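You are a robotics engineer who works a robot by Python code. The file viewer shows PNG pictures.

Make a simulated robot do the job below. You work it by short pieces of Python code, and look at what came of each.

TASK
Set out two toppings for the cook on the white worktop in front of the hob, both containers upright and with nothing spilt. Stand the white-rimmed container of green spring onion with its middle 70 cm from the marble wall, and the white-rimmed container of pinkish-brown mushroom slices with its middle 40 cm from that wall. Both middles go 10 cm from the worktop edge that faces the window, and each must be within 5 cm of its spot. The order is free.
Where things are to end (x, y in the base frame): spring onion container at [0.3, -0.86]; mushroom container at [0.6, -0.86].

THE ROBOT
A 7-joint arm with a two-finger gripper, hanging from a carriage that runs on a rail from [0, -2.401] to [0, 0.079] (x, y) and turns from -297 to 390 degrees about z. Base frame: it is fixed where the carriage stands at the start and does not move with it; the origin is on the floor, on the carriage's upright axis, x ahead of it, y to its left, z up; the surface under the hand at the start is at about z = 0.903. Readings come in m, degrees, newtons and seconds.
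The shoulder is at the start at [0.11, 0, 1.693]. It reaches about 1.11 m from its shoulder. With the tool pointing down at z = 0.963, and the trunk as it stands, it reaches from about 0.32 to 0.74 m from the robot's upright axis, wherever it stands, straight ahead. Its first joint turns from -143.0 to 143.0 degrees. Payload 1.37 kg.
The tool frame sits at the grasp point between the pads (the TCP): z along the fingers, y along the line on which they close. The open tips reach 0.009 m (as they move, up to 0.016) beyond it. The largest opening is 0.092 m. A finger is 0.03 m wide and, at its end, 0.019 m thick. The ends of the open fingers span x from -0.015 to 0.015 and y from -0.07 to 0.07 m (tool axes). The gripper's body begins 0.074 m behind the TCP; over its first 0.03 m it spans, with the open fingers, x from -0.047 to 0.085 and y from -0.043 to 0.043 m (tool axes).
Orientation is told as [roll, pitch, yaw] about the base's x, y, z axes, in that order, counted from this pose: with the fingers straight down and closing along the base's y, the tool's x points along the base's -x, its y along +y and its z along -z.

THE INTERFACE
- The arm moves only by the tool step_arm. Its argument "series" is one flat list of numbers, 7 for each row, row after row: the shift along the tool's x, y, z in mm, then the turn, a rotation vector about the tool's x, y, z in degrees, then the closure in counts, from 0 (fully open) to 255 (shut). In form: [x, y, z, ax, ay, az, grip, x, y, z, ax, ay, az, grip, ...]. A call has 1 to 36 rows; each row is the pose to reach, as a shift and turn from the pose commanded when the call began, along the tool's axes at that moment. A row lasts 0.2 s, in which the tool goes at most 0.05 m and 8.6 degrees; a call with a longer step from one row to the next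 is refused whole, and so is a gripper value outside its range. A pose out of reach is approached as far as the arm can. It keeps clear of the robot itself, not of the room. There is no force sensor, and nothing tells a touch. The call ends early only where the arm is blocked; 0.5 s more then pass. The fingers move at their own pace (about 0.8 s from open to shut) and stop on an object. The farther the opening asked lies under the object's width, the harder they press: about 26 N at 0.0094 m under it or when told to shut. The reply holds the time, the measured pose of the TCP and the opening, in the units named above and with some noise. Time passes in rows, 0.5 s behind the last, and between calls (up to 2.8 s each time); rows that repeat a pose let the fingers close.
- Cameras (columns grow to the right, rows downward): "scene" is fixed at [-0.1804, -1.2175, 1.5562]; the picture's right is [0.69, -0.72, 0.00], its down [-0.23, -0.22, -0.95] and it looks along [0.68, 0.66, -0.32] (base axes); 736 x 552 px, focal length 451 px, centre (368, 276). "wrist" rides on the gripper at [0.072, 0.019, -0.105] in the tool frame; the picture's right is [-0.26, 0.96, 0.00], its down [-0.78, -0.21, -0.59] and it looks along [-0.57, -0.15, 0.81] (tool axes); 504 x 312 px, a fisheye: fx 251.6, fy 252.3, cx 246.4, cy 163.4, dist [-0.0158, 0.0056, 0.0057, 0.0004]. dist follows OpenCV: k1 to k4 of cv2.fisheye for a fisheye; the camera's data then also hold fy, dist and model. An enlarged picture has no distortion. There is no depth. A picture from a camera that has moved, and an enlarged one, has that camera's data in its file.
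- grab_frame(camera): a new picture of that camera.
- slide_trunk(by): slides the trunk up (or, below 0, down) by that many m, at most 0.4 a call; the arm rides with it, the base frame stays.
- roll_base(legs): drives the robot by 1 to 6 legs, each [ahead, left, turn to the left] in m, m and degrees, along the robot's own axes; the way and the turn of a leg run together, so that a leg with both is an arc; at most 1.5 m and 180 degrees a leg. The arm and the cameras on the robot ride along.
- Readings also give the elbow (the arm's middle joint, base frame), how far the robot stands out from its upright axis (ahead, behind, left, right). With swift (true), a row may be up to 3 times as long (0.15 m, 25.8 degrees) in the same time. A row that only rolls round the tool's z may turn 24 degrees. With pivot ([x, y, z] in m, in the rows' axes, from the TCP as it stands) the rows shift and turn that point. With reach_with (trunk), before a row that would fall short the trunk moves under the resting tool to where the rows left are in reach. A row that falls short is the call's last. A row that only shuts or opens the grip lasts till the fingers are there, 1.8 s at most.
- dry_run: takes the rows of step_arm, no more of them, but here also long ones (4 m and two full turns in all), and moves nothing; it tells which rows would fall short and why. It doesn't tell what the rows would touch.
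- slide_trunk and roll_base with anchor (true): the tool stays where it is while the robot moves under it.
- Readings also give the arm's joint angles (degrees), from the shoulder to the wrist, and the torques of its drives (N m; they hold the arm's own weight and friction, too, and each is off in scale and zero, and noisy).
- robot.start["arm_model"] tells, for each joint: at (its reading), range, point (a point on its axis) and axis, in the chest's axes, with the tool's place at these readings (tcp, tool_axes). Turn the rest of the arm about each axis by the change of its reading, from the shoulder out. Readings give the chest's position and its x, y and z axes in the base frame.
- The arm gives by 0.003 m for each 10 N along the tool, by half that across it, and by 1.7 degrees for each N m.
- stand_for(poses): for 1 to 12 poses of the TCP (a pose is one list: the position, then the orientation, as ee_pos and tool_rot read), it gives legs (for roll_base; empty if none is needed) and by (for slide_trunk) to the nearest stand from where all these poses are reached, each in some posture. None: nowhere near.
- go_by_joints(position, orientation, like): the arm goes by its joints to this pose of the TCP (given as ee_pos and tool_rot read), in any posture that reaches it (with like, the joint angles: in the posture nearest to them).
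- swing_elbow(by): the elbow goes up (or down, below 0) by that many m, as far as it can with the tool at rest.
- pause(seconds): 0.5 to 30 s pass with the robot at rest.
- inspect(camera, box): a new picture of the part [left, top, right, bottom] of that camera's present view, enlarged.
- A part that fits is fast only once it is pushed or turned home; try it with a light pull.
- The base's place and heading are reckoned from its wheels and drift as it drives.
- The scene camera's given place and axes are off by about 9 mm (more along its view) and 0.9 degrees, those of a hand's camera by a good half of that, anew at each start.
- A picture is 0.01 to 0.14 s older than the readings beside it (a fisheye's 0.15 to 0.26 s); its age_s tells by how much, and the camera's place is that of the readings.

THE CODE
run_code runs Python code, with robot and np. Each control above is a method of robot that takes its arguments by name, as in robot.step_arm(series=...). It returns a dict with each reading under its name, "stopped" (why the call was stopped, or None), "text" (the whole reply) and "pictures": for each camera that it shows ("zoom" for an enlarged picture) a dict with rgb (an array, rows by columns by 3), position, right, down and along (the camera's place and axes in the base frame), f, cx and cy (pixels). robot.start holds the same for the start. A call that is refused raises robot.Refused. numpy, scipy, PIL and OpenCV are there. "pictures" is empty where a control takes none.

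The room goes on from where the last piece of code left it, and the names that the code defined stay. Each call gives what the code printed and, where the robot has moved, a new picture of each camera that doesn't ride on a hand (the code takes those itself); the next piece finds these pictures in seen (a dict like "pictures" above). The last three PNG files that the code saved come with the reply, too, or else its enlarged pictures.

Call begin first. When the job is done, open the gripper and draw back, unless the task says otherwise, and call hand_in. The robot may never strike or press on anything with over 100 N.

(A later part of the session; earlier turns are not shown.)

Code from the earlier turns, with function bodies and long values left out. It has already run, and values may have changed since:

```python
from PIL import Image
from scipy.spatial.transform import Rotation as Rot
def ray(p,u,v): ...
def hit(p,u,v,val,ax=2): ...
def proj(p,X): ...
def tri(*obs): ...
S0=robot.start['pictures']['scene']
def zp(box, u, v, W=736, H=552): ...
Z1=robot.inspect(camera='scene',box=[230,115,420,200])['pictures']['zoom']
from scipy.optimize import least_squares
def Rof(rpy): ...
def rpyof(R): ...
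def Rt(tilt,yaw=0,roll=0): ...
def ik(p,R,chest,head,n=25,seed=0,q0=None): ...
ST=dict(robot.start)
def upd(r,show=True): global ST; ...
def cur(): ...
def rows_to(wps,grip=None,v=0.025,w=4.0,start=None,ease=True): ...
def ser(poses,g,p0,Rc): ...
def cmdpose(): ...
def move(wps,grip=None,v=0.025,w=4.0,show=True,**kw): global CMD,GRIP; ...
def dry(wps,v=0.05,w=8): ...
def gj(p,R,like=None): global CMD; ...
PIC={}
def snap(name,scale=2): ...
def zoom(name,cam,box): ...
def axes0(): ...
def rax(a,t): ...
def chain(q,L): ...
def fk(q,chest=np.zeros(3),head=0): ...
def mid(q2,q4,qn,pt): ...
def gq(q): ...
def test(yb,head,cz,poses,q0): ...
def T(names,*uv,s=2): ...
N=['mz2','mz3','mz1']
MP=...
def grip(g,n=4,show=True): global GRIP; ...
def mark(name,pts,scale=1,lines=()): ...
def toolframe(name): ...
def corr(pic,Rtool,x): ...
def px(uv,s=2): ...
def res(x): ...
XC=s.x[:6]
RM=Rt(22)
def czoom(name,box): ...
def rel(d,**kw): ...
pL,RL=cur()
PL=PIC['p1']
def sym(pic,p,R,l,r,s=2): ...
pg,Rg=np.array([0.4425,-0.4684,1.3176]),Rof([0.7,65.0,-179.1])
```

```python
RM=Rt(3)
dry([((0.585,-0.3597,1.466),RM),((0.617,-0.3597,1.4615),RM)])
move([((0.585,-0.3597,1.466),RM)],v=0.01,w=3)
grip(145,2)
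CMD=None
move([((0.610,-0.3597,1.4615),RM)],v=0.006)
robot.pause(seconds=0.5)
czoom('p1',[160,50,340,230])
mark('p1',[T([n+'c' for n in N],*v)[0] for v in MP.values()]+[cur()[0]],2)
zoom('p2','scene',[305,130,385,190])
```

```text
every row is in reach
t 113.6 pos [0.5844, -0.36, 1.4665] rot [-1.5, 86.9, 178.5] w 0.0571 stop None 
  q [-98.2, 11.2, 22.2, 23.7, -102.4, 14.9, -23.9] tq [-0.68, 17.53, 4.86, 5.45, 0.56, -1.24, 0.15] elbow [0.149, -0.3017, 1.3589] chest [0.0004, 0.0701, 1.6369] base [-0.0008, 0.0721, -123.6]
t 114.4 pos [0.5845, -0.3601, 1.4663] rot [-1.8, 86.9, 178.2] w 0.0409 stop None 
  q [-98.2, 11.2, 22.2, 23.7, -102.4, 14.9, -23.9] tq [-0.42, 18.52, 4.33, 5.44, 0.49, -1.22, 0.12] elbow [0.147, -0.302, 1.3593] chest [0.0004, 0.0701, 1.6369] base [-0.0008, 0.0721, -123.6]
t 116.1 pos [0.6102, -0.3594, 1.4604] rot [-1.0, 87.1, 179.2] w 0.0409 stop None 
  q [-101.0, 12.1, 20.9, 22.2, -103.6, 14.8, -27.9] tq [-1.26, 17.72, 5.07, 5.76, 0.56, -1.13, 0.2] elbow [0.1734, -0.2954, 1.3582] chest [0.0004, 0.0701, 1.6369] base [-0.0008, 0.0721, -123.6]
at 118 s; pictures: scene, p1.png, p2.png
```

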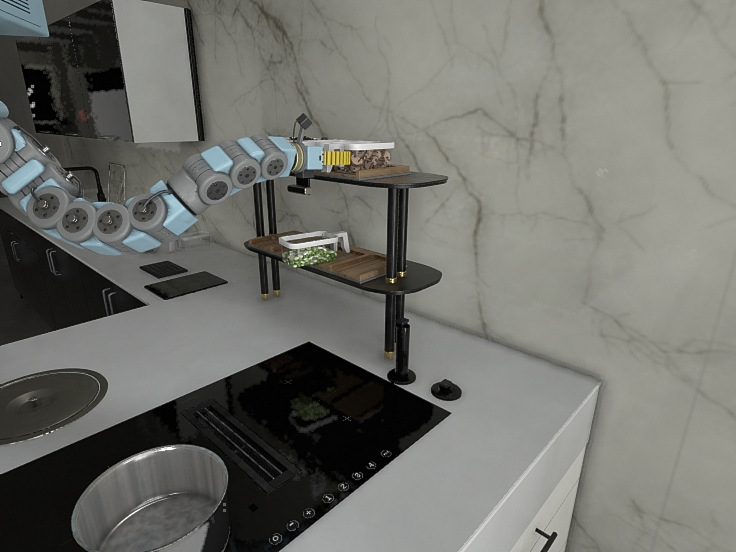

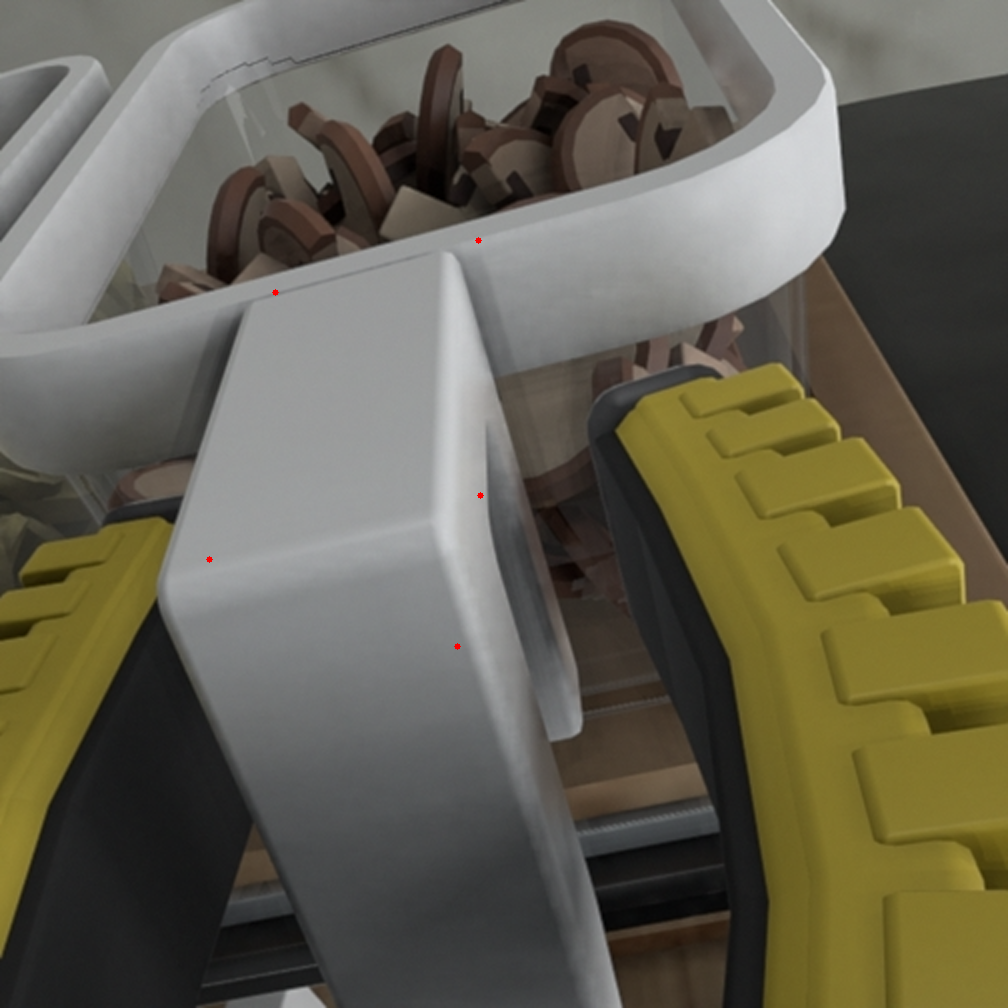

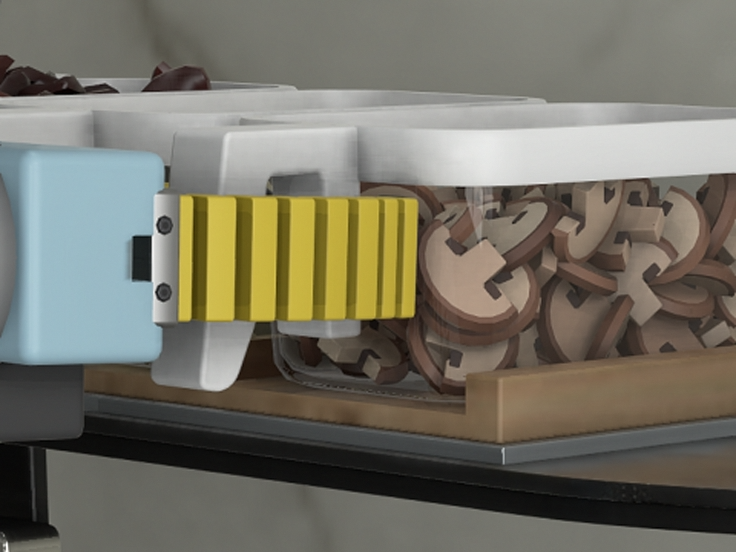

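```python
rel((0.006,0.0012,0.001),v=0.003)
czoom('pa',[160,30,340,210])
upd(robot.step_arm(series=sum([[0,0,0,0,0,0,g] for g in (190,255,255)],[])));GRIP=255
GM=cur()
czoom('p0',[160,30,340,210])
for i in range(7):
    r=rel((0,0,0.003),v=0.003,show=False);print(r['time'],r['ee_pos'],r['grip_width'],r['joint torques'])
    if r['grip_width']>0.02: break
r=upd(robot.pause(seconds=1.0))
czoom('p1',[160,30,340,210])
zoom('p2','scene',[290,120,410,210])
```

```text
t 119.6 pos [0.6158, -0.3591, 1.462] rot [-0.5, 86.9, 179.7] w 0.0409 stop None 
  q [-101.6, 12.3, 20.8, 21.9, -104.1, 14.8, -28.2] tq [-1.34, 18.0, 3.47, 6.58, 0.68, -0.74, 0.25] elbow [0.1781, -0.2937, 1.3598] chest [0.0003, 0.07, 1.6369] base [-0.0008, 0.0721, -123.6]
t 120.9 pos [0.6162, -0.3574, 1.4625] rot [0.0, 87.0, -179.9] w 0.0119 stop None 
  q [-101.8, 12.3, 20.9, 21.9, -104.2, 14.7, -28.0] tq [-0.53, 17.29, 3.92, 4.42, 0.55, -0.98, 0.21] elbow [0.1781, -0.2937, 1.3598] chest [0.0004, 0.0701, 1.6369] base [-0.0008, 0.0721, -123.6]
121.9 [0.6158, -0.3581, 1.4647] 0.0119 [-1.03, 25.68, 5.28, 9.97, 0.93, -2.73, 0.17]
122.5 [0.6159, -0.3576, 1.4668] 0.0119 [-0.65, 24.64, 4.92, 9.06, 0.99, -3.34, 0.26]
123.1 [0.6154, -0.3587, 1.4715] 0.0119 [0.43, 23.61, 5.06, 10.25, 1.06, -3.08, 0.14]
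123.6 [0.6157, -0.3578, 1.4743] 0.0119 [-0.43, 23.7, 4.25, 9.91, 0.9, -3.2, 0.06]
124.2 [0.6144, -0.3571, 1.4762] 0.0119 [-0.28, 24.64, 4.62, 9.91, 1.04, -3.31, 0.1]
124.7 [0.6154, -0.3582, 1.4792] 0.0119 [-0.22, 23.99, 3.98, 9.35, 0.93, -3.29, 0.21]
125.2 [0.6155, -0.358, 1.4822] 0.0119 [-0.19, 24.61, 4.13, 9.15, 1.03, -3.23, 0.1]
t 126.2 pos [0.6155, -0.3581, 1.482] rot [0.2, 87.2, -179.7] w 0.0119 stop None 
  q [-102.1, 12.8, 21.8, 22.2, -104.4, 15.2, -25.4] tq [-1.06, 24.72, 4.26, 10.06, 0.78, -3.41, 0.16] elbow [0.1787, -0.2984, 1.3753] chest [0.0003, 0.0702, 1.6369] base [-0.0008, 0.0721, -123.6]
at 127 s; pictures: scene, p0.png, p1.png, p2.png
```

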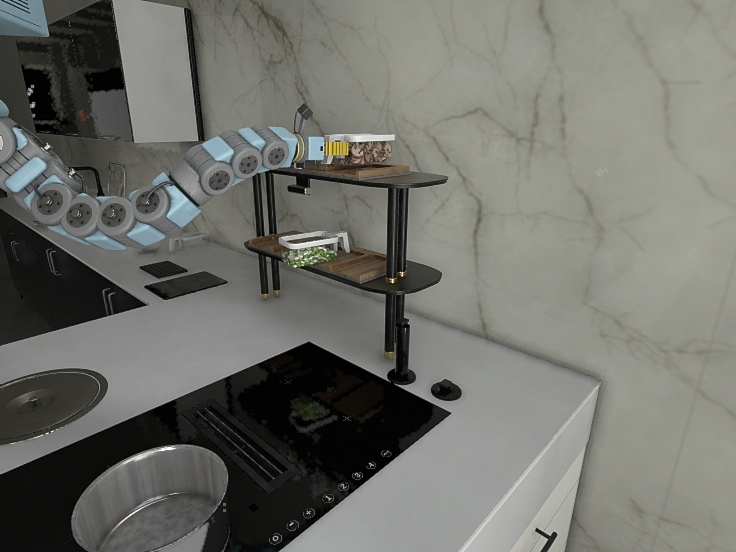

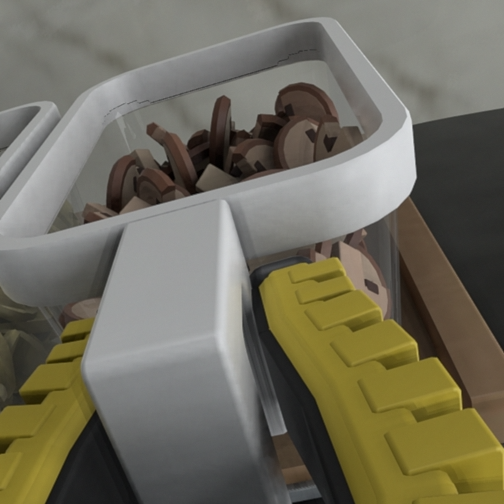

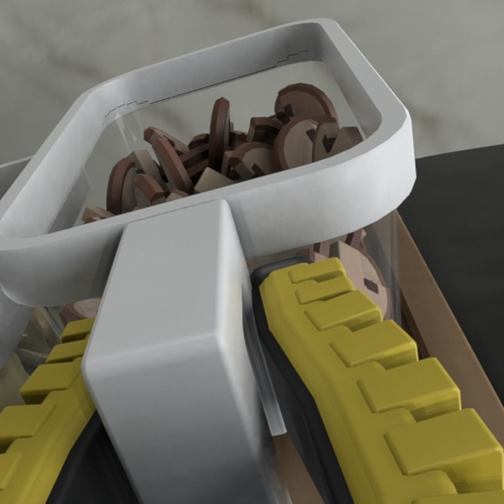

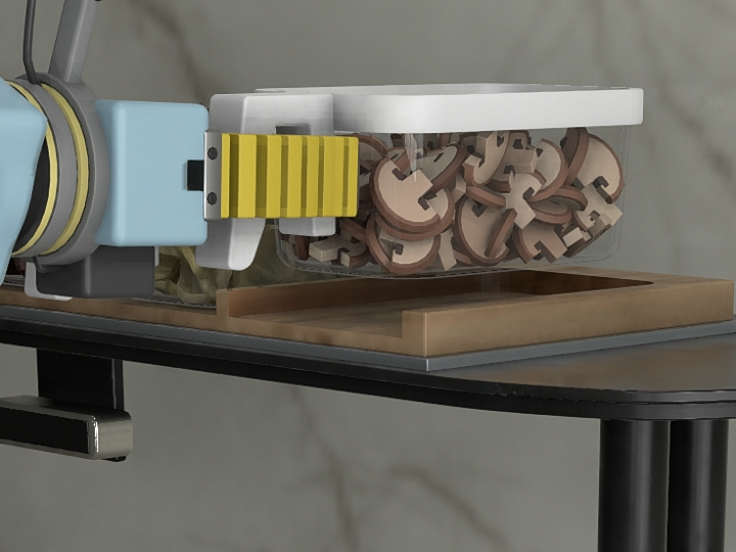

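```python
for yb,cz in [(-0.42,1.55),(-0.42,1.62),(-0.5,1.55),(-0.5,1.62),(-0.58,1.62)]:
    q=np.array(ST['joint angles']);c=np.array([0,yb,cz]);print(yb,cz)
    for p,R in [((0.51,-0.86,1.3),Rt(3)),((0.51,-0.86,1.1),Rt(3)),((0.51,-0.86,0.99),Rt(3)),((0.51,-0.86,0.947),Rt(12)),((0.43,-0.86,0.975),Rt(12))]:
        s=ik(np.array(p),R,c,-123.6,n=1,q0=q)
        if s: q=s[0];P,_=fk(q,c,-123.6);print('  ',p,q.round(),P[8:,2].round(3),P[9,:2].round(2))
        else: print('  ',p,None)
dry([((0.6155,-0.37,1.495),RM),((0.51,-0.43,1.495),RM)])
```

```text
-0.42 1.55
   (0.51, -0.86, 1.3) [-85.   8.  17.  26. -99.  15. -35.] [1.191 1.205 1.24  1.274 1.301 1.313 1.308 1.3  ] [ 0.08 -0.78]
   (0.51, -0.86, 1.1) [-79.   6.   5.  18. -87.  16. -85.] [1.129 1.109 1.112 1.113 1.113 1.111 1.108 1.1  ] [ 0.09 -0.72]
   (0.51, -0.86, 0.99) [ -69.    9.   -1.   10.  -77.   18. -120.] [1.13  1.091 1.064 1.038 1.014 1.    0.998 0.99 ] [ 0.11 -0.72]
   (0.51, -0.86, 0.947) [ -71.    9.   -1.    9.  -85.   17. -114.] [1.133 1.094 1.067 1.04  1.012 0.99  0.979 0.947] [ 0.11 -0.72]
   (0.43, -0.86, 0.975) [-74.   5.   5.  16. -85.  18. -97.] [1.11  1.078 1.065 1.052 1.035 1.019 1.007 0.975] [ 0.03 -0.7 ]
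-0.42 1.62
   (0.51, -0.86, 1.3) [-85.   6.  14.  24. -94.  15. -51.] [1.234 1.237 1.262 1.286 1.305 1.312 1.308 1.3  ] [ 0.07 -0.76]
   (0.51, -0.86, 1.1) [ -78.    7.    3.   13.  -76.   17. -106.] [1.196 1.164 1.149 1.134 1.12  1.111 1.108 1.1  ] [ 0.09 -0.71]
   (0.51, -0.86, 0.99) None
   (0.51, -0.86, 0.947) None
   (0.43, -0.86, 0.975) [ -67.    7.    1.    9.  -81.   19. -120.] [1.184 1.14  1.108 1.076 1.043 1.018 1.007 0.975] [ 0.05 -0.71]
-0.5 1.55
   (0.51, -0.86, 1.3) [ -89.    5.   18.   30. -114.   14.  -16.] [1.181 1.198 1.236 1.272 1.3   1.313 1.308 1.3  ] [ 0.07 -0.82]
   (0.51, -0.86, 1.1) [-86.   3.   5.  22. -93.  13. -76.] [1.112 1.094 1.101 1.107 1.111 1.111 1.108 1.1  ] [ 0.07 -0.74]
   (0.51, -0.86, 0.99) [ -74.    5.   -3.   14.  -82.   16. -113.] [1.104 1.068 1.048 1.029 1.011 1.    0.998 0.99 ] [ 0.09 -0.73]
   (0.51, -0.86, 0.947) [ -78.    5.   -1.   14.  -90.   14. -105.] [1.106 1.069 1.05  1.03  1.009 0.99  0.979 0.947] [ 0.09 -0.73]
   (0.43, -0.86, 0.975) [-80.   1.   5.  20. -89.  15. -90.] [1.096 1.064 1.055 1.046 1.033 1.019 1.007 0.975] [ 0.01 -0.72]
-0.5 1.62
   (0.51, -0.86, 1.3) [ -91.    3.   16.   27. -108.   12.  -33.] [1.224 1.228 1.256 1.283 1.304 1.313 1.308 1.3  ] [ 0.06 -0.8 ]
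   (0.51, -0.86, 1.1) [ -82.    4.    1.   17.  -82.   14. -100.] [1.175 1.145 1.136 1.126 1.117 1.111 1.108 1.1  ] [ 0.08 -0.73]
   (0.51, -0.86, 0.99) [ -71.    8.   -3.    6.  -66.   18. -141.] [1.187 1.137 1.097 1.056 1.02  1.    0.998 0.99 ] [ 0.11 -0.76]
   (0.51, -0.86, 0.947) [ -74.    9.   -2.    5.  -69.   16. -138.] [1.192 1.142 1.1   1.058 1.018 0.989 0.979 0.947] [ 0.12 -0.76]
   (0.43, -0.86, 0.975) [ -72.    3.    0.   14.  -84.   17. -113.] [1.161 1.119 1.093 1.067 1.04  1.018 1.007 0.975] [ 0.03 -0.72]
-0.58 1.62
   (0.51, -0.86, 1.3) [ -96.    1.   13.   31. -130.   12.  -16.] [1.208 1.213 1.246 1.278 1.302 1.313 1.308 1.3  ] [ 0.06 -0.83]
   (0.51, -0.86, 1.1) [-86.   1.  -2.  20. -92.  12. -96.] [1.165 1.135 1.129 1.122 1.116 1.111 1.108 1.1  ] [ 0.07 -0.74]
   (0.51, -0.86, 0.99) [ -70.    4.   -7.   10.  -76.   16. -137.] [1.168 1.12  1.084 1.049 1.018 1.    0.998 0.99 ] [ 0.1  -0.76]
   (0.51, -0.86, 0.947) [ -72.    5.   -7.   10.  -82.   14. -132.] [1.17  1.122 1.086 1.05  1.015 0.99  0.979 0.947] [ 0.1  -0.76]
   (0.43, -0.86, 0.975) [ -76.   -1.   -2.   17.  -88.   15. -110.] [1.154 1.11  1.087 1.063 1.039 1.018 1.007 0.975] [ 0.02 -0.73]
every row is in reach
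at 130 s; pictures: scene
```

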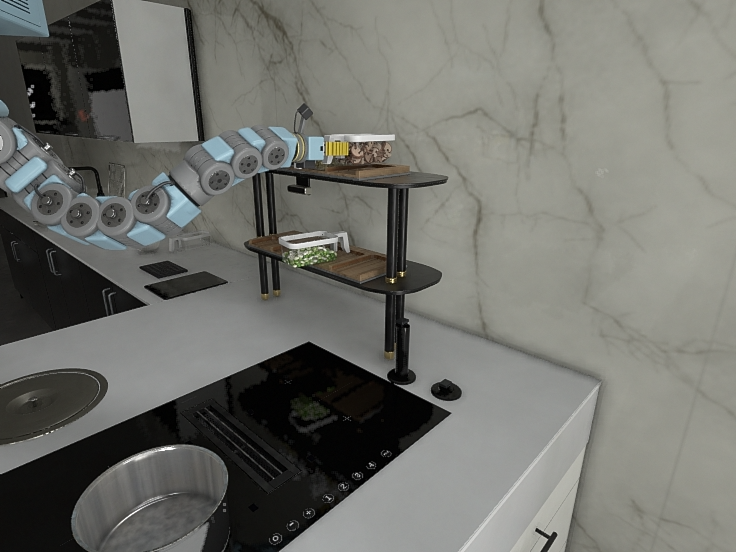

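```python
move([((0.6155,-0.368,1.497),RM),((0.51,-0.40,1.497),RM)],v=0.012)
czoom('p1',[160,30,340,210])
def scorr(pic,x):
    D=Rot.from_rotvec(x[3:6]).as_matrix();q=dict(pic);q['position']=np.array(pic['position'])+x[:3]
    for k in('right','down','along'): q[k]=D@np.array(pic[k])
    return q
hobc=np.mean([hit(PIC[n+'c'],*px(uv),0.905) for n,uv in zip(['a','b','m1','m2'],[(776,357),(781,392),(799,520),(826,455)])],0)
OB=[(Z1,(501,329),(0.6266,-0.425,1.4304)),(Z1,(502,358),(0.6256,-0.4289,1.4117)),(Z1,(388,225),(0.5831,-0.3697,1.4935)),(Z1,(378,333),(0.572,-0.3695,1.4291)),(Z1,(444,223),(0.6296,-0.3702,1.4933)),(S0,(601,381),(0.992,-0.955,0.903)),(S0,(451,412),hobc)]
def res(x):
    r=[]
    for pic,uv,X in OB:
        o,d=ray(scorr(pic,x),*uv);r+=list(np.cross(np.array(X)-o,d)/0.002)
    return np.r_[r,x[:3]/0.007,x[3:]/0.012]
s=least_squares(res,np.zeros(6),x_scale=0.001);XS=s.x;print(XS,s.fun.round(1))
SC=scorr(S0,XS)
for z in (0.98,1.0,1.02): print(z,[hit(SC,u,v,z)[:2] for u,v in [(71,525),(228,478),(170,444),(120,462),(200,523)]])
print('potbase',hit(SC,229,545,0.906),hit(SC,229,530,0.906))
for n,(u,v) in dict(edge=(460,550),corner=(601,381),hob2=(280,551),tap=(402,378),knob=(446,391)).items(): print(n,hit(SC,u,v,0.903))
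```

```text
t 136.0 pos [0.5097, -0.3997, 1.4955] rot [0.2, 87.2, -179.7] w 0.0119 stop None 
  q [-85.9, 11.3, 22.8, 25.8, -93.1, 16.8, -24.1] tq [-0.81, 22.57, 4.05, 7.53, 0.93, -3.17, 0.18] elbow [0.0858, -0.3382, 1.3717] chest [0.0003, 0.0702, 1.6369] base [-0.0008, 0.0721, -123.6]
[ 0.0003  0.0017 -0.0057 -0.0059  0.005  -0.0074] [ 0.1 -0.1  0.1  0.5 -0.4  0.8  0.1 -0.   0.2 -0.3  0.3  0.1 -0.   0.
 -0.3 -0.1  1.3  0.3 -0.2 -1.4 -1.3  0.   0.2 -0.8 -0.5  0.4 -0.6]
0.98 [array([-0.1108, -0.543 ]), array([ 0.0986, -0.6289]), array([ 0.0688, -0.4748]), array([-0.0124, -0.4569]), array([ 0.0228, -0.6791])]
1.0 [array([-0.1132, -0.5665]), array([ 0.0889, -0.6495]), array([ 0.06  , -0.5008]), array([-0.0183, -0.4835]), array([ 0.0157, -0.6979])]
1.02 [array([-0.1157, -0.5901]), array([ 0.0791, -0.67  ]), array([ 0.0513, -0.5267]), array([-0.0241, -0.5101]), array([ 0.0085, -0.7167])]
potbase [ 0.0608 -0.6826  0.906 ] [ 0.0755 -0.6574  0.906 ]
edge [ 0.3099 -0.9553  0.903 ]
corner [ 0.9864 -0.9556  0.903 ]
hob2 [ 0.1119 -0.7485  0.903 ]
tap [ 0.6387 -0.5672  0.903 ]
knob [ 0.6681 -0.6864  0.903 ]
at 136 s; pictures: scene, p1.png
```

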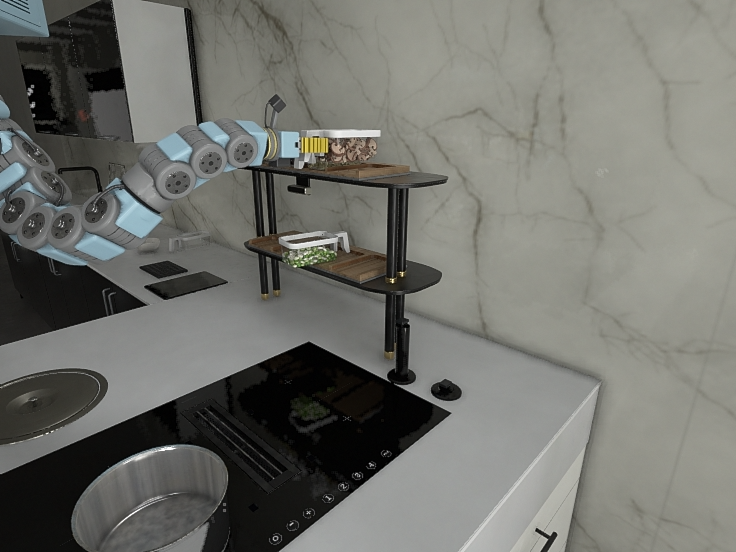

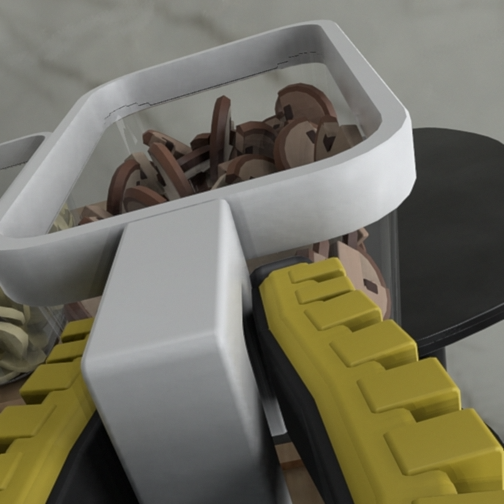

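```python
def rail(dy,anchor=False):
    global CMD
    h=np.radians(ST['robot x, y, heading'][2])
    r=robot.roll_base(legs=[[float(dy*np.sin(h)),float(dy*np.cos(h)),0]],anchor=anchor);CMD=None
    return upd(r)
rail(-0.46)
czoom('p1',[160,30,340,210])
dry([((0.51,-0.86,1.25),RM)])
```

```text
t 141.6 pos [0.5077, -0.8676, 1.4948] rot [0.6, 87.2, -179.4] w 0.0119 stop None 
  q [-85.8, 11.3, 22.8, 25.8, -93.1, 16.9, -24.1] tq [-0.73, 21.5, 2.75, 8.6, 1.05, -2.85, 0.19] elbow [0.0827, -0.8014, 1.3708] chest [-0.0006, -0.3949, 1.6358] base [0.0015, -0.3937, -123.3]
every row is in reach
at 142 s; pictures: scene, p1.png
```

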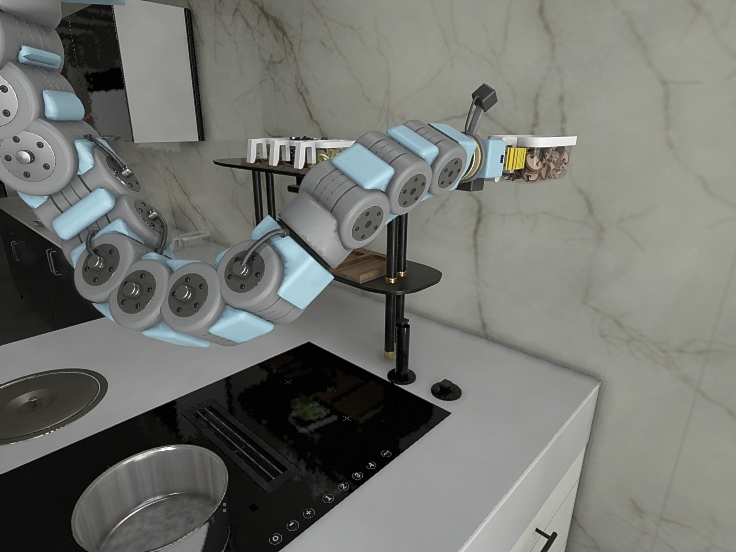

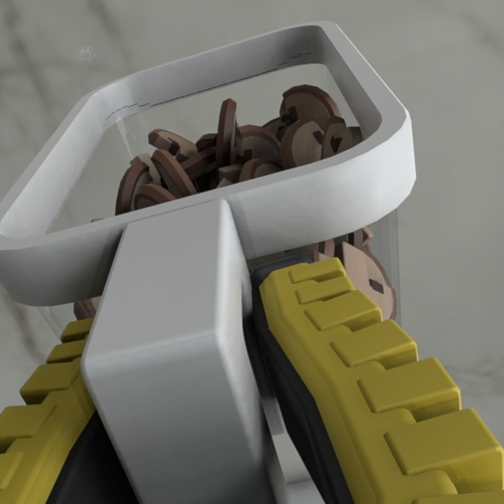

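```python
move([((0.51,-0.77,1.22),RM)],v=0.02)
rail(-0.10)
upd(robot.slide_trunk(by=-0.06));CMD=None
dry([((0.51,-0.858,1.0),RM),((0.51,-0.858,0.947),Rt(10))])
move([((0.51,-0.858,1.05),RM)],v=0.015)
czoom('p1',[160,30,340,210]);snap('c')
```

```text
t 148.7 pos [0.5091, -0.7715, 1.221] rot [1.6, 87.0, -178.4] w 0.0119 stop None 
  q [-91.3, 3.0, 10.5, 22.8, -89.4, 11.5, -67.5] tq [-0.71, 19.41, 1.67, 12.82, 1.35, -1.34, 0.13] elbow [0.0626, -0.6635, 1.2017] chest [-0.0006, -0.3947, 1.6358] base [0.0015, -0.3937, -123.3]
t 149.7 pos [0.5106, -0.8724, 1.22] rot [2.5, 87.0, -177.6] w 0.0119 stop None 
  q [-91.2, 3.0, 10.5, 22.8, -89.3, 11.6, -67.6] tq [-0.7, 16.2, 0.06, 15.61, 1.74, -0.55, 0.17] elbow [0.061, -0.7641, 1.2015] chest [-0.0005, -0.4964, 1.6367] base [0.0024, -0.4978, -123.7]
t 151.1 pos [0.5101, -0.8719, 1.1601] rot [0.8, 86.9, -179.3] w 0.0119 stop None 
  q [-91.7, 3.0, 10.9, 22.7, -88.4, 11.4, -68.0] tq [-0.48, 19.58, 2.57, 13.84, 1.52, -1.71, 0.22] elbow [0.0629, -0.7684, 1.145] chest [0.0001, -0.4956, 1.5791] base [0.0029, -0.4976, -123.7]
every row is in reach
t 153.5 pos [0.5108, -0.8571, 1.0516] rot [0.5, 87.0, -179.8] w 0.0119 stop None 
  q [-82.3, 3.8, 1.0, 17.0, -80.6, 14.2, -102.7] tq [-0.56, 18.95, -1.7, 13.88, 1.95, 0.62, 0.28] elbow [0.0745, -0.7248, 1.1061] chest [0.0001, -0.4956, 1.5791] base [0.0029, -0.4976, -123.7]
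at 154 s; pictures: scene, p1.png, c.png
```

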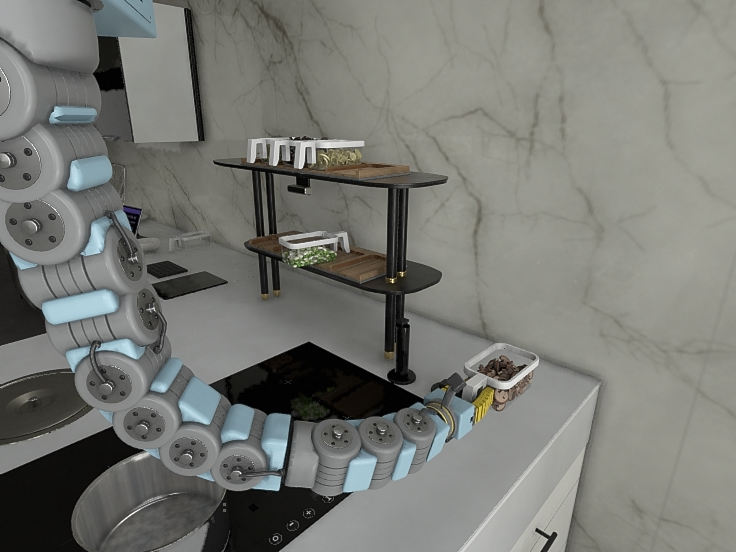

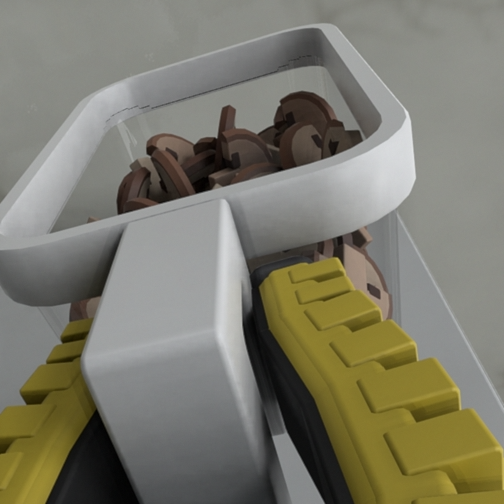

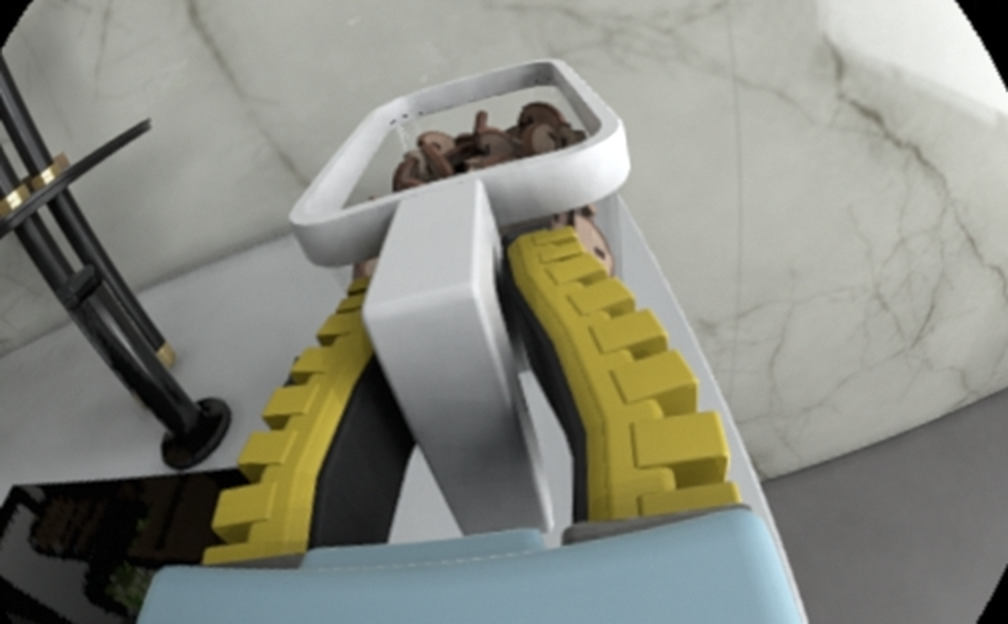

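```python
pc=corr(PIC['c'],cur()[1],XC)
print('edge',[hit(pc,*px(uv),0.901)[:2] for uv in [(660,275),(720,400),(800,600)]])
print('wall',[hit(pc,*px(uv),0.901)[:2] for uv in [(290,235),(160,290),(40,340)]])
RP=Rt(9)
move([((0.512,-0.856,0.985),Rt(7))],v=0.01)
P,_=fk(ST['joint angles'],np.array(ST['chest position']),ST['robot x, y, heading'][2]);print(P[7:].round(3))
move([((0.512,-0.856,0.970),RP)],v=0.004)
for i in range(6):
    r=rel((0,0,-0.003),v=0.003,show=False);print(r['time'],r['ee_pos'],r['grip_width'],r['joint torques'])
czoom('p1',[160,30,340,210])
zoom('p2','scene',[380,380,560,515])
```

```text
edge [array([ 0.7161, -0.9567]), array([ 0.5879, -0.9568]), array([ 0.4641, -0.9587])]
wall [array([ 1.0021, -0.542 ]), array([ 0.9846, -0.2841]), array([1.0074, 0.1691])]
t 159.1 pos [0.5132, -0.8549, 0.9866] rot [-1.9, 83.2, 178.4] w 0.0119 stop None 
  q [-79.0, 5.3, -0.9, 13.0, -78.5, 15.0, -114.7] tq [-1.16, 20.07, -2.46, 14.23, 1.86, 1.2, 0.26] elbow [0.0922, -0.7278, 1.0947] chest [-0.0, -0.4956, 1.5791] base [0.0029, -0.4976, -123.7]
[[ 0.019 -0.659  1.185]
 [ 0.053 -0.689  1.135]
 [ 0.093 -0.727  1.096]
 [ 0.135 -0.767  1.073]
 [ 0.178 -0.806  1.05 ]
 [ 0.238 -0.837  1.028]
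 [ 0.305 -0.854  1.013]
 [ 0.362 -0.852  1.007]
 [ 0.514 -0.851  0.99 ]]
t 160.8 pos [0.5136, -0.8556, 0.9715] rot [1.6, 81.2, -178.2] w 0.0119 stop None 
  q [-79.4, 5.6, -0.8, 12.3, -79.0, 14.7, -115.8] tq [0.02, 18.53, -1.51, 13.9, 1.98, 1.15, 0.2] elbow [0.096, -0.7295, 1.0957] chest [0.0001, -0.4956, 1.5791] base [0.0029, -0.4976, -123.7]
161.8 [0.5131, -0.8548, 0.969] 0.0119 [0.19, 19.03, -2.7, 13.53, 1.97, 1.39, 0.23]
163.1 [0.5144, -0.8559, 0.9644] 0.0119 [-0.4, 19.56, -3.13, 11.61, 1.78, 1.6, 0.2]
164.4 [0.5138, -0.8553, 0.9617] 0.0119 [-0.11, 17.23, -2.36, 12.99, 1.54, 0.95, 0.17]
165.7 [0.5136, -0.8559, 0.9599] 0.0119 [-0.1, 13.55, -0.59, 5.4, 1.14, 0.07, 0.07]
167.0 [0.5129, -0.8561, 0.9568] 0.0119 [-0.76, 13.43, -2.22, 7.47, 1.17, 0.02, 0.32]
168.2 [0.5129, -0.8557, 0.9544] 0.0119 [-1.07, 13.44, -0.85, 5.6, 1.12, -0.03, 0.2]
at 169 s; pictures: scene, p1.png, p2.png
```

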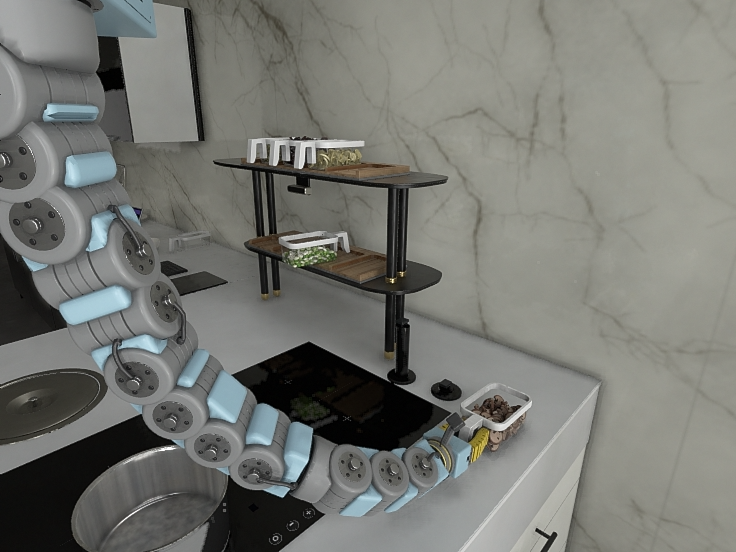

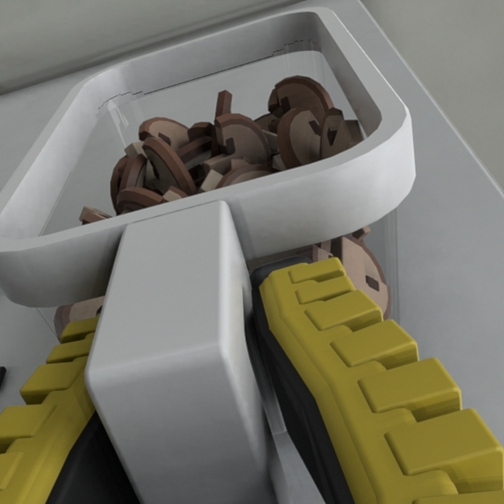

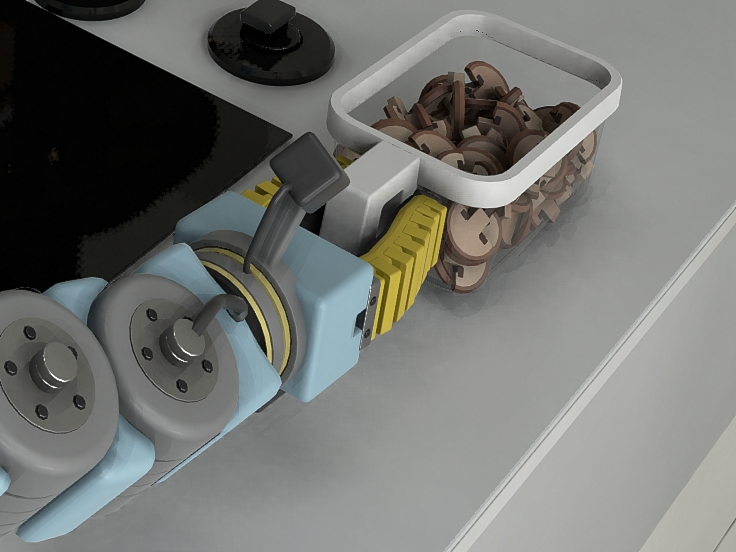

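```python
for i in range(6):
    r=rel((0,0,-0.002),v=0.003,show=False);print(r['time'],r['ee_pos'],r['grip_width'],r['joint torques'])
    if r['joint torques'][1]<10.5 or r['joint torques'][3]<2.5: break
czoom('p1',[160,30,340,210])
zoom('p2','scene',[380,380,560,515])
```

```text
169.1 [0.5133, -0.8572, 0.952] 0.0121 [-0.5, 14.87, -2.16, 6.73, 1.08, -0.23, 0.15]
169.6 [0.5128, -0.8569, 0.9498] 0.0116 [-0.86, 14.27, -1.62, 6.48, 1.13, -0.12, 0.31]
170.2 [0.5121, -0.8555, 0.9482] 0.0116 [0.02, 13.15, -2.25, 6.89, 1.01, 0.4, 0.2]
170.6 [0.512, -0.856, 0.9463] 0.0116 [-0.54, 14.12, -1.71, 5.62, 1.1, 0.14, 0.14]
171.1 [0.5124, -0.8555, 0.9447] 0.0116 [-1.71, 13.95, -1.96, 6.81, 1.02, -0.04, 0.23]
171.6 [0.512, -0.8556, 0.9427] 0.0118 [0.12, 8.8, 0.21, -0.36, 0.41, -2.59, 0.33]
at 172 s; pictures: scene, p1.png, p2.png
```

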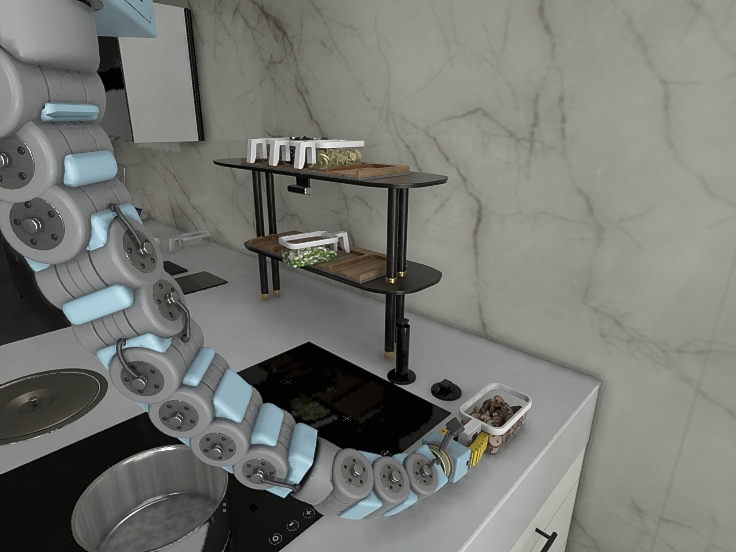

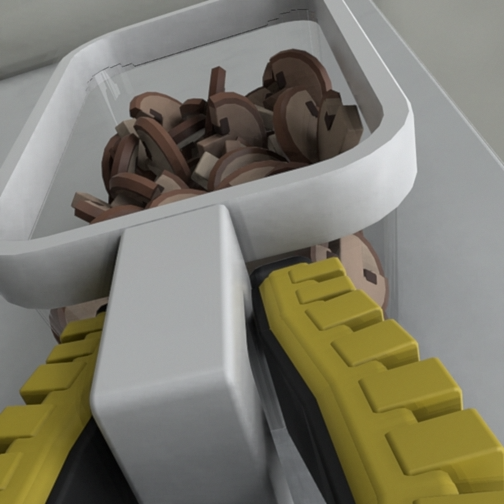

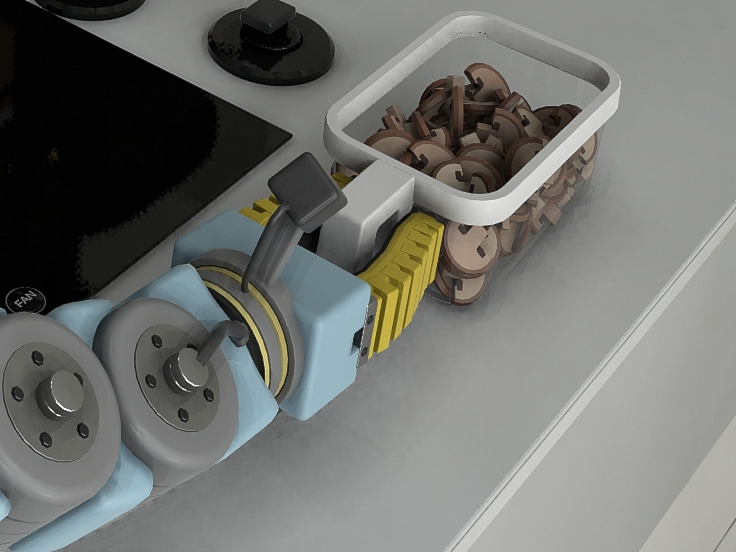

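```python
rel((0,0,0.001),v=0.003,show=False)
grip(100,3)
p,R=cmdpose()
move([(p+[-0.02,0,0.002],R)],v=0.006,show=False)
move([(p+[-0.08,0,0.02],Rt(12)),(p+[-0.09,0,0.14],Rt(20))],v=0.015)
upd(robot.pause(seconds=0.5),False)
snap('d');zoom('p2','scene',[400,360,580,495])
```

```text
t 173.2 pos [0.5135, -0.8562, 0.9423] rot [1.2, 81.2, -178.7] w 0.0572 stop None 
  q [-74.8, 7.0, -2.6, 8.9, -74.9, 15.8, -128.0] tq [-0.18, 14.15, -2.03, 7.88, 1.23, 0.49, 0.08] elbow [0.107, -0.7396, 1.0961] chest [0.0002, -0.4956, 1.5791] base [0.0029, -0.4976, -123.7]
t 178.7 pos [0.4237, -0.8575, 1.0812] rot [-0.8, 70.1, 179.2] w 0.0572 stop None 
  q [-93.8, -1.3, 21.2, 25.4, -97.1, 11.0, -43.0] tq [-0.18, 9.64, 4.24, 6.31, 0.78, -0.84, 0.14] elbow [-0.0273, -0.7813, 1.1632] chest [0.0002, -0.4958, 1.5788] base [0.0029, -0.4976, -123.7]
at 179 s; pictures: scene, d.png, p2.png
```

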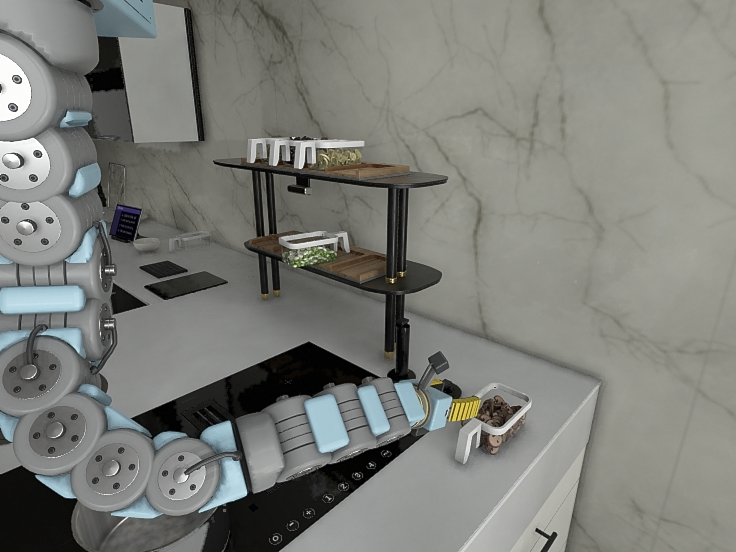

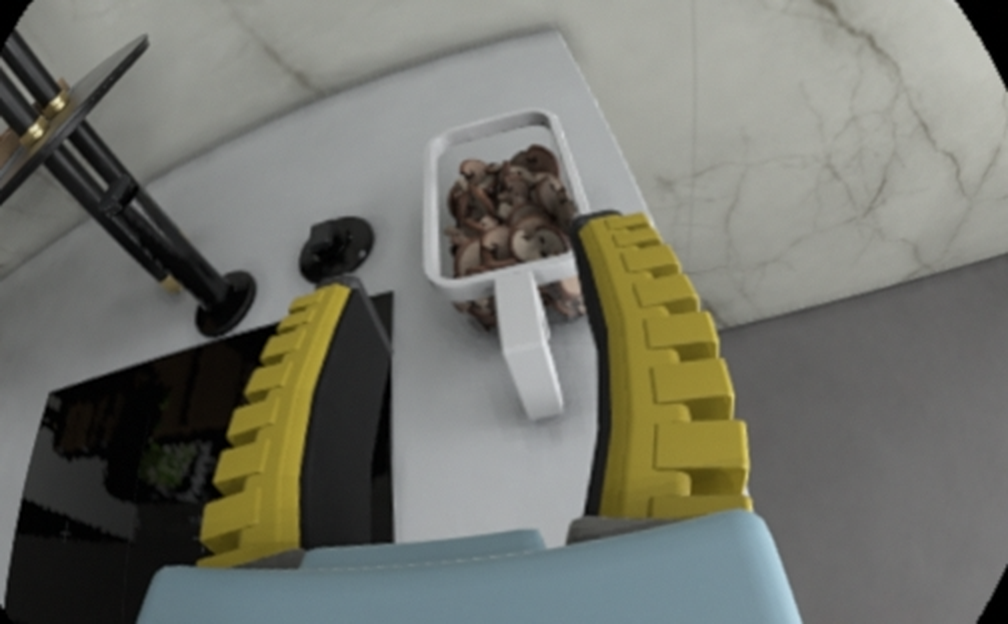

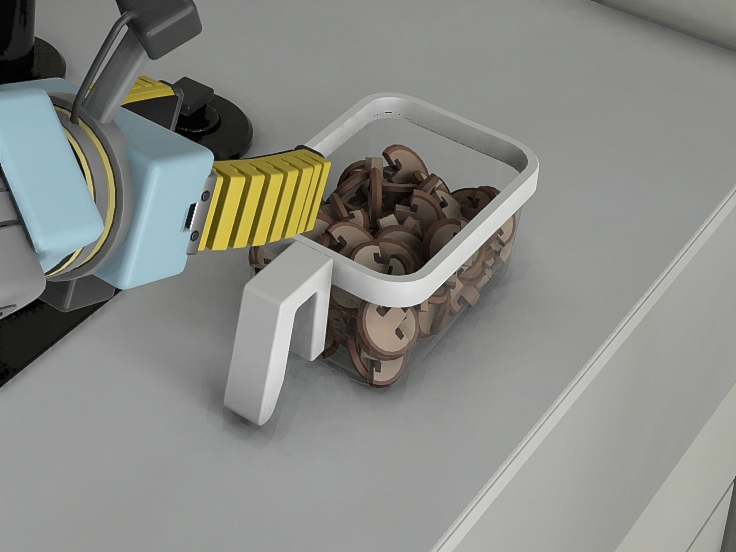

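```python
pc=corr(PIC['d'],cur()[1],XC)
print('corner',hit(pc,*px((557,30)),0.901),'edge',hit(pc,*px((635,195)),0.901))
for n,uv in dict(rootL=(495,277),rootR=(529,270),far=(490,118),left=(423,210),right=(575,165)).items(): print(n,hit(pc,*px(uv),0.975))
move([((0.42,-0.88,1.28),Rt(20))],v=0.03)
upd(robot.slide_trunk(by=0.07));CMD=None
rail(0.565)
move([((0.43,-0.30,1.30),Rt(15,5))],v=0.03)
grip(0,2)
upd(robot.pause(seconds=0.5),False)
snap('o1')
```

```text
corner [ 0.9888 -0.9592  0.901 ] edge [ 0.6428 -0.9539  0.901 ]
rootL [ 0.5295 -0.845   0.975 ]
rootR [ 0.5286 -0.864   0.975 ]
far [ 0.6874 -0.8578  0.975 ]
left [ 0.6009 -0.8036  0.975 ]
right [ 0.6059 -0.9063  0.975 ]
t 181.5 pos [0.4207, -0.8816, 1.2802] rot [0.1, 70.2, -179.7] w 0.0572 stop None 
  q [-75.8, 4.2, 27.0, 32.6, -99.2, 17.7, -10.1] tq [-0.8, 14.28, 2.09, 4.54, 0.31, -1.17, 0.25] elbow [-0.0189, -0.8516, 1.2707] chest [0.0002, -0.4951, 1.577] base [0.0029, -0.4976, -123.7]
t 182.8 pos [0.4212, -0.8795, 1.3492] rot [0.1, 70.2, -179.6] w 0.0572 stop None 
  q [-75.9, 4.1, 26.7, 32.6, -99.5, 17.8, -10.6] tq [-0.42, 13.79, 1.53, 3.28, 0.18, -1.29, 0.27] elbow [-0.0204, -0.8488, 1.3372] chest [0.0007, -0.496, 1.6473] base [0.0029, -0.4976, -123.7]
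t 185.9 pos [0.4221, -0.3127, 1.3505] rot [0.1, 70.2, -179.4] w 0.0572 stop None 
  q [-75.9, 4.1, 26.7, 32.6, -99.6, 17.8, -10.4] tq [0.14, 14.82, 2.74, 2.75, -0.03, -1.44, 0.18] elbow [-0.0201, -0.291, 1.3361] chest [-0.0004, 0.0676, 1.6469] base [0.0005, 0.0667, -123.4]
t 187.2 pos [0.431, -0.3008, 1.299] rot [0.4, 75.0, -174.6] w 0.0572 stop None 
  q [-80.6, 2.1, 23.2, 29.8, -93.5, 15.7, -31.3] tq [0.52, 12.87, 2.97, 6.3, 0.78, -1.02, 0.25] elbow [-0.0176, -0.2633, 1.2888] chest [0.0003, 0.0665, 1.6474] base [-0.0006, 0.068, -123.6]
t 187.9 pos [0.4309, -0.3009, 1.299] rot [0.5, 75.0, -174.6] w 0.0922 stop None 
  q [-80.6, 2.1, 23.2, 29.8, -93.5, 15.7, -31.3] tq [-0.23, 12.65, 2.8, 4.89, 0.72, -1.14, 0.28] elbow [-0.0176, -0.2633, 1.2888] chest [0.0003, 0.0665, 1.6474] base [-0.0006, 0.068, -123.6]
at 188 s; pictures: scene, o1.png
```

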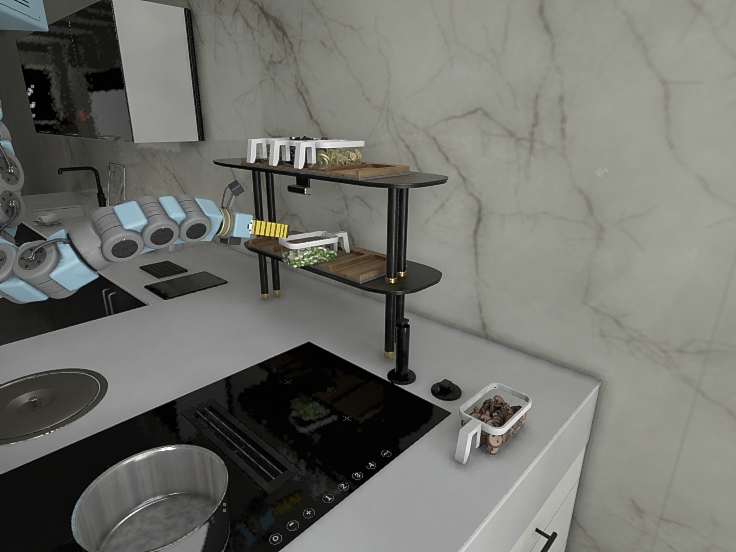

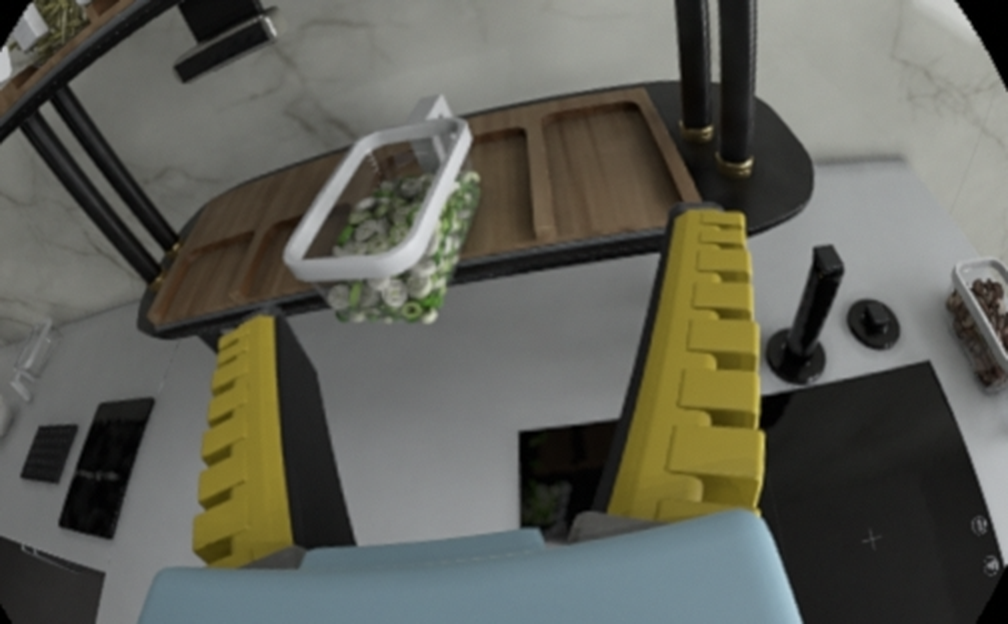

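```python
def cz(name,X,half=70):
    f=robot.grab_frame(camera='wrist')['pictures']['wrist'];PIC[name+'f']=corr(f,cur()[1],XC)
    c=proj(f,np.array(X))[0];l=int(np.clip(c[0]-half,0,504-2*half));t=int(np.clip(c[1]-half,0,312-2*half))
    czoom(name,[l,t,l+2*half,t+2*half])
    Image.fromarray(PIC[name]['rgb']).resize((1008,1008),Image.LANCZOS).save(name+'.png')
OC=(0.64,-0.215,1.21)
cz('oa',OC)
move([((0.48,-0.22,1.30),Rt(15,0))],v=0.02);upd(robot.pause(seconds=0.5),False)
cz('ob',OC,80)
move([((0.48,-0.12,1.28),Rt(10,-5))],v=0.02);upd(robot.pause(seconds=0.5),False)
cz('oc',OC,85)
```

```text
t 190.1 pos [0.4798, -0.2222, 1.2965] rot [-1.0, 74.9, 179.0] w 0.0922 stop None 
  q [-93.1, 0.5, 20.7, 32.3, -128.6, 15.0, -1.5] tq [0.19, 12.77, 2.64, 5.0, -0.16, -1.33, 0.26] elbow [0.0282, -0.22, 1.275] chest [0.0003, 0.0666, 1.6476] base [-0.0006, 0.068, -123.6]
t 192.8 pos [0.4796, -0.1225, 1.2817] rot [-0.3, 80.1, 175.0] w 0.0922 stop None 
  q [-106.7, -3.5, -4.7, 34.0, -164.3, 16.2, -22.1] tq [-0.2, 10.06, -0.12, 7.92, 0.46, -1.12, 0.2] elbow [0.0467, -0.0295, 1.2153] chest [0.0003, 0.0665, 1.6471] base [-0.0006, 0.068, -123.6]
at 193 s; pictures: scene, oa.png, ob.png, oc.png
```

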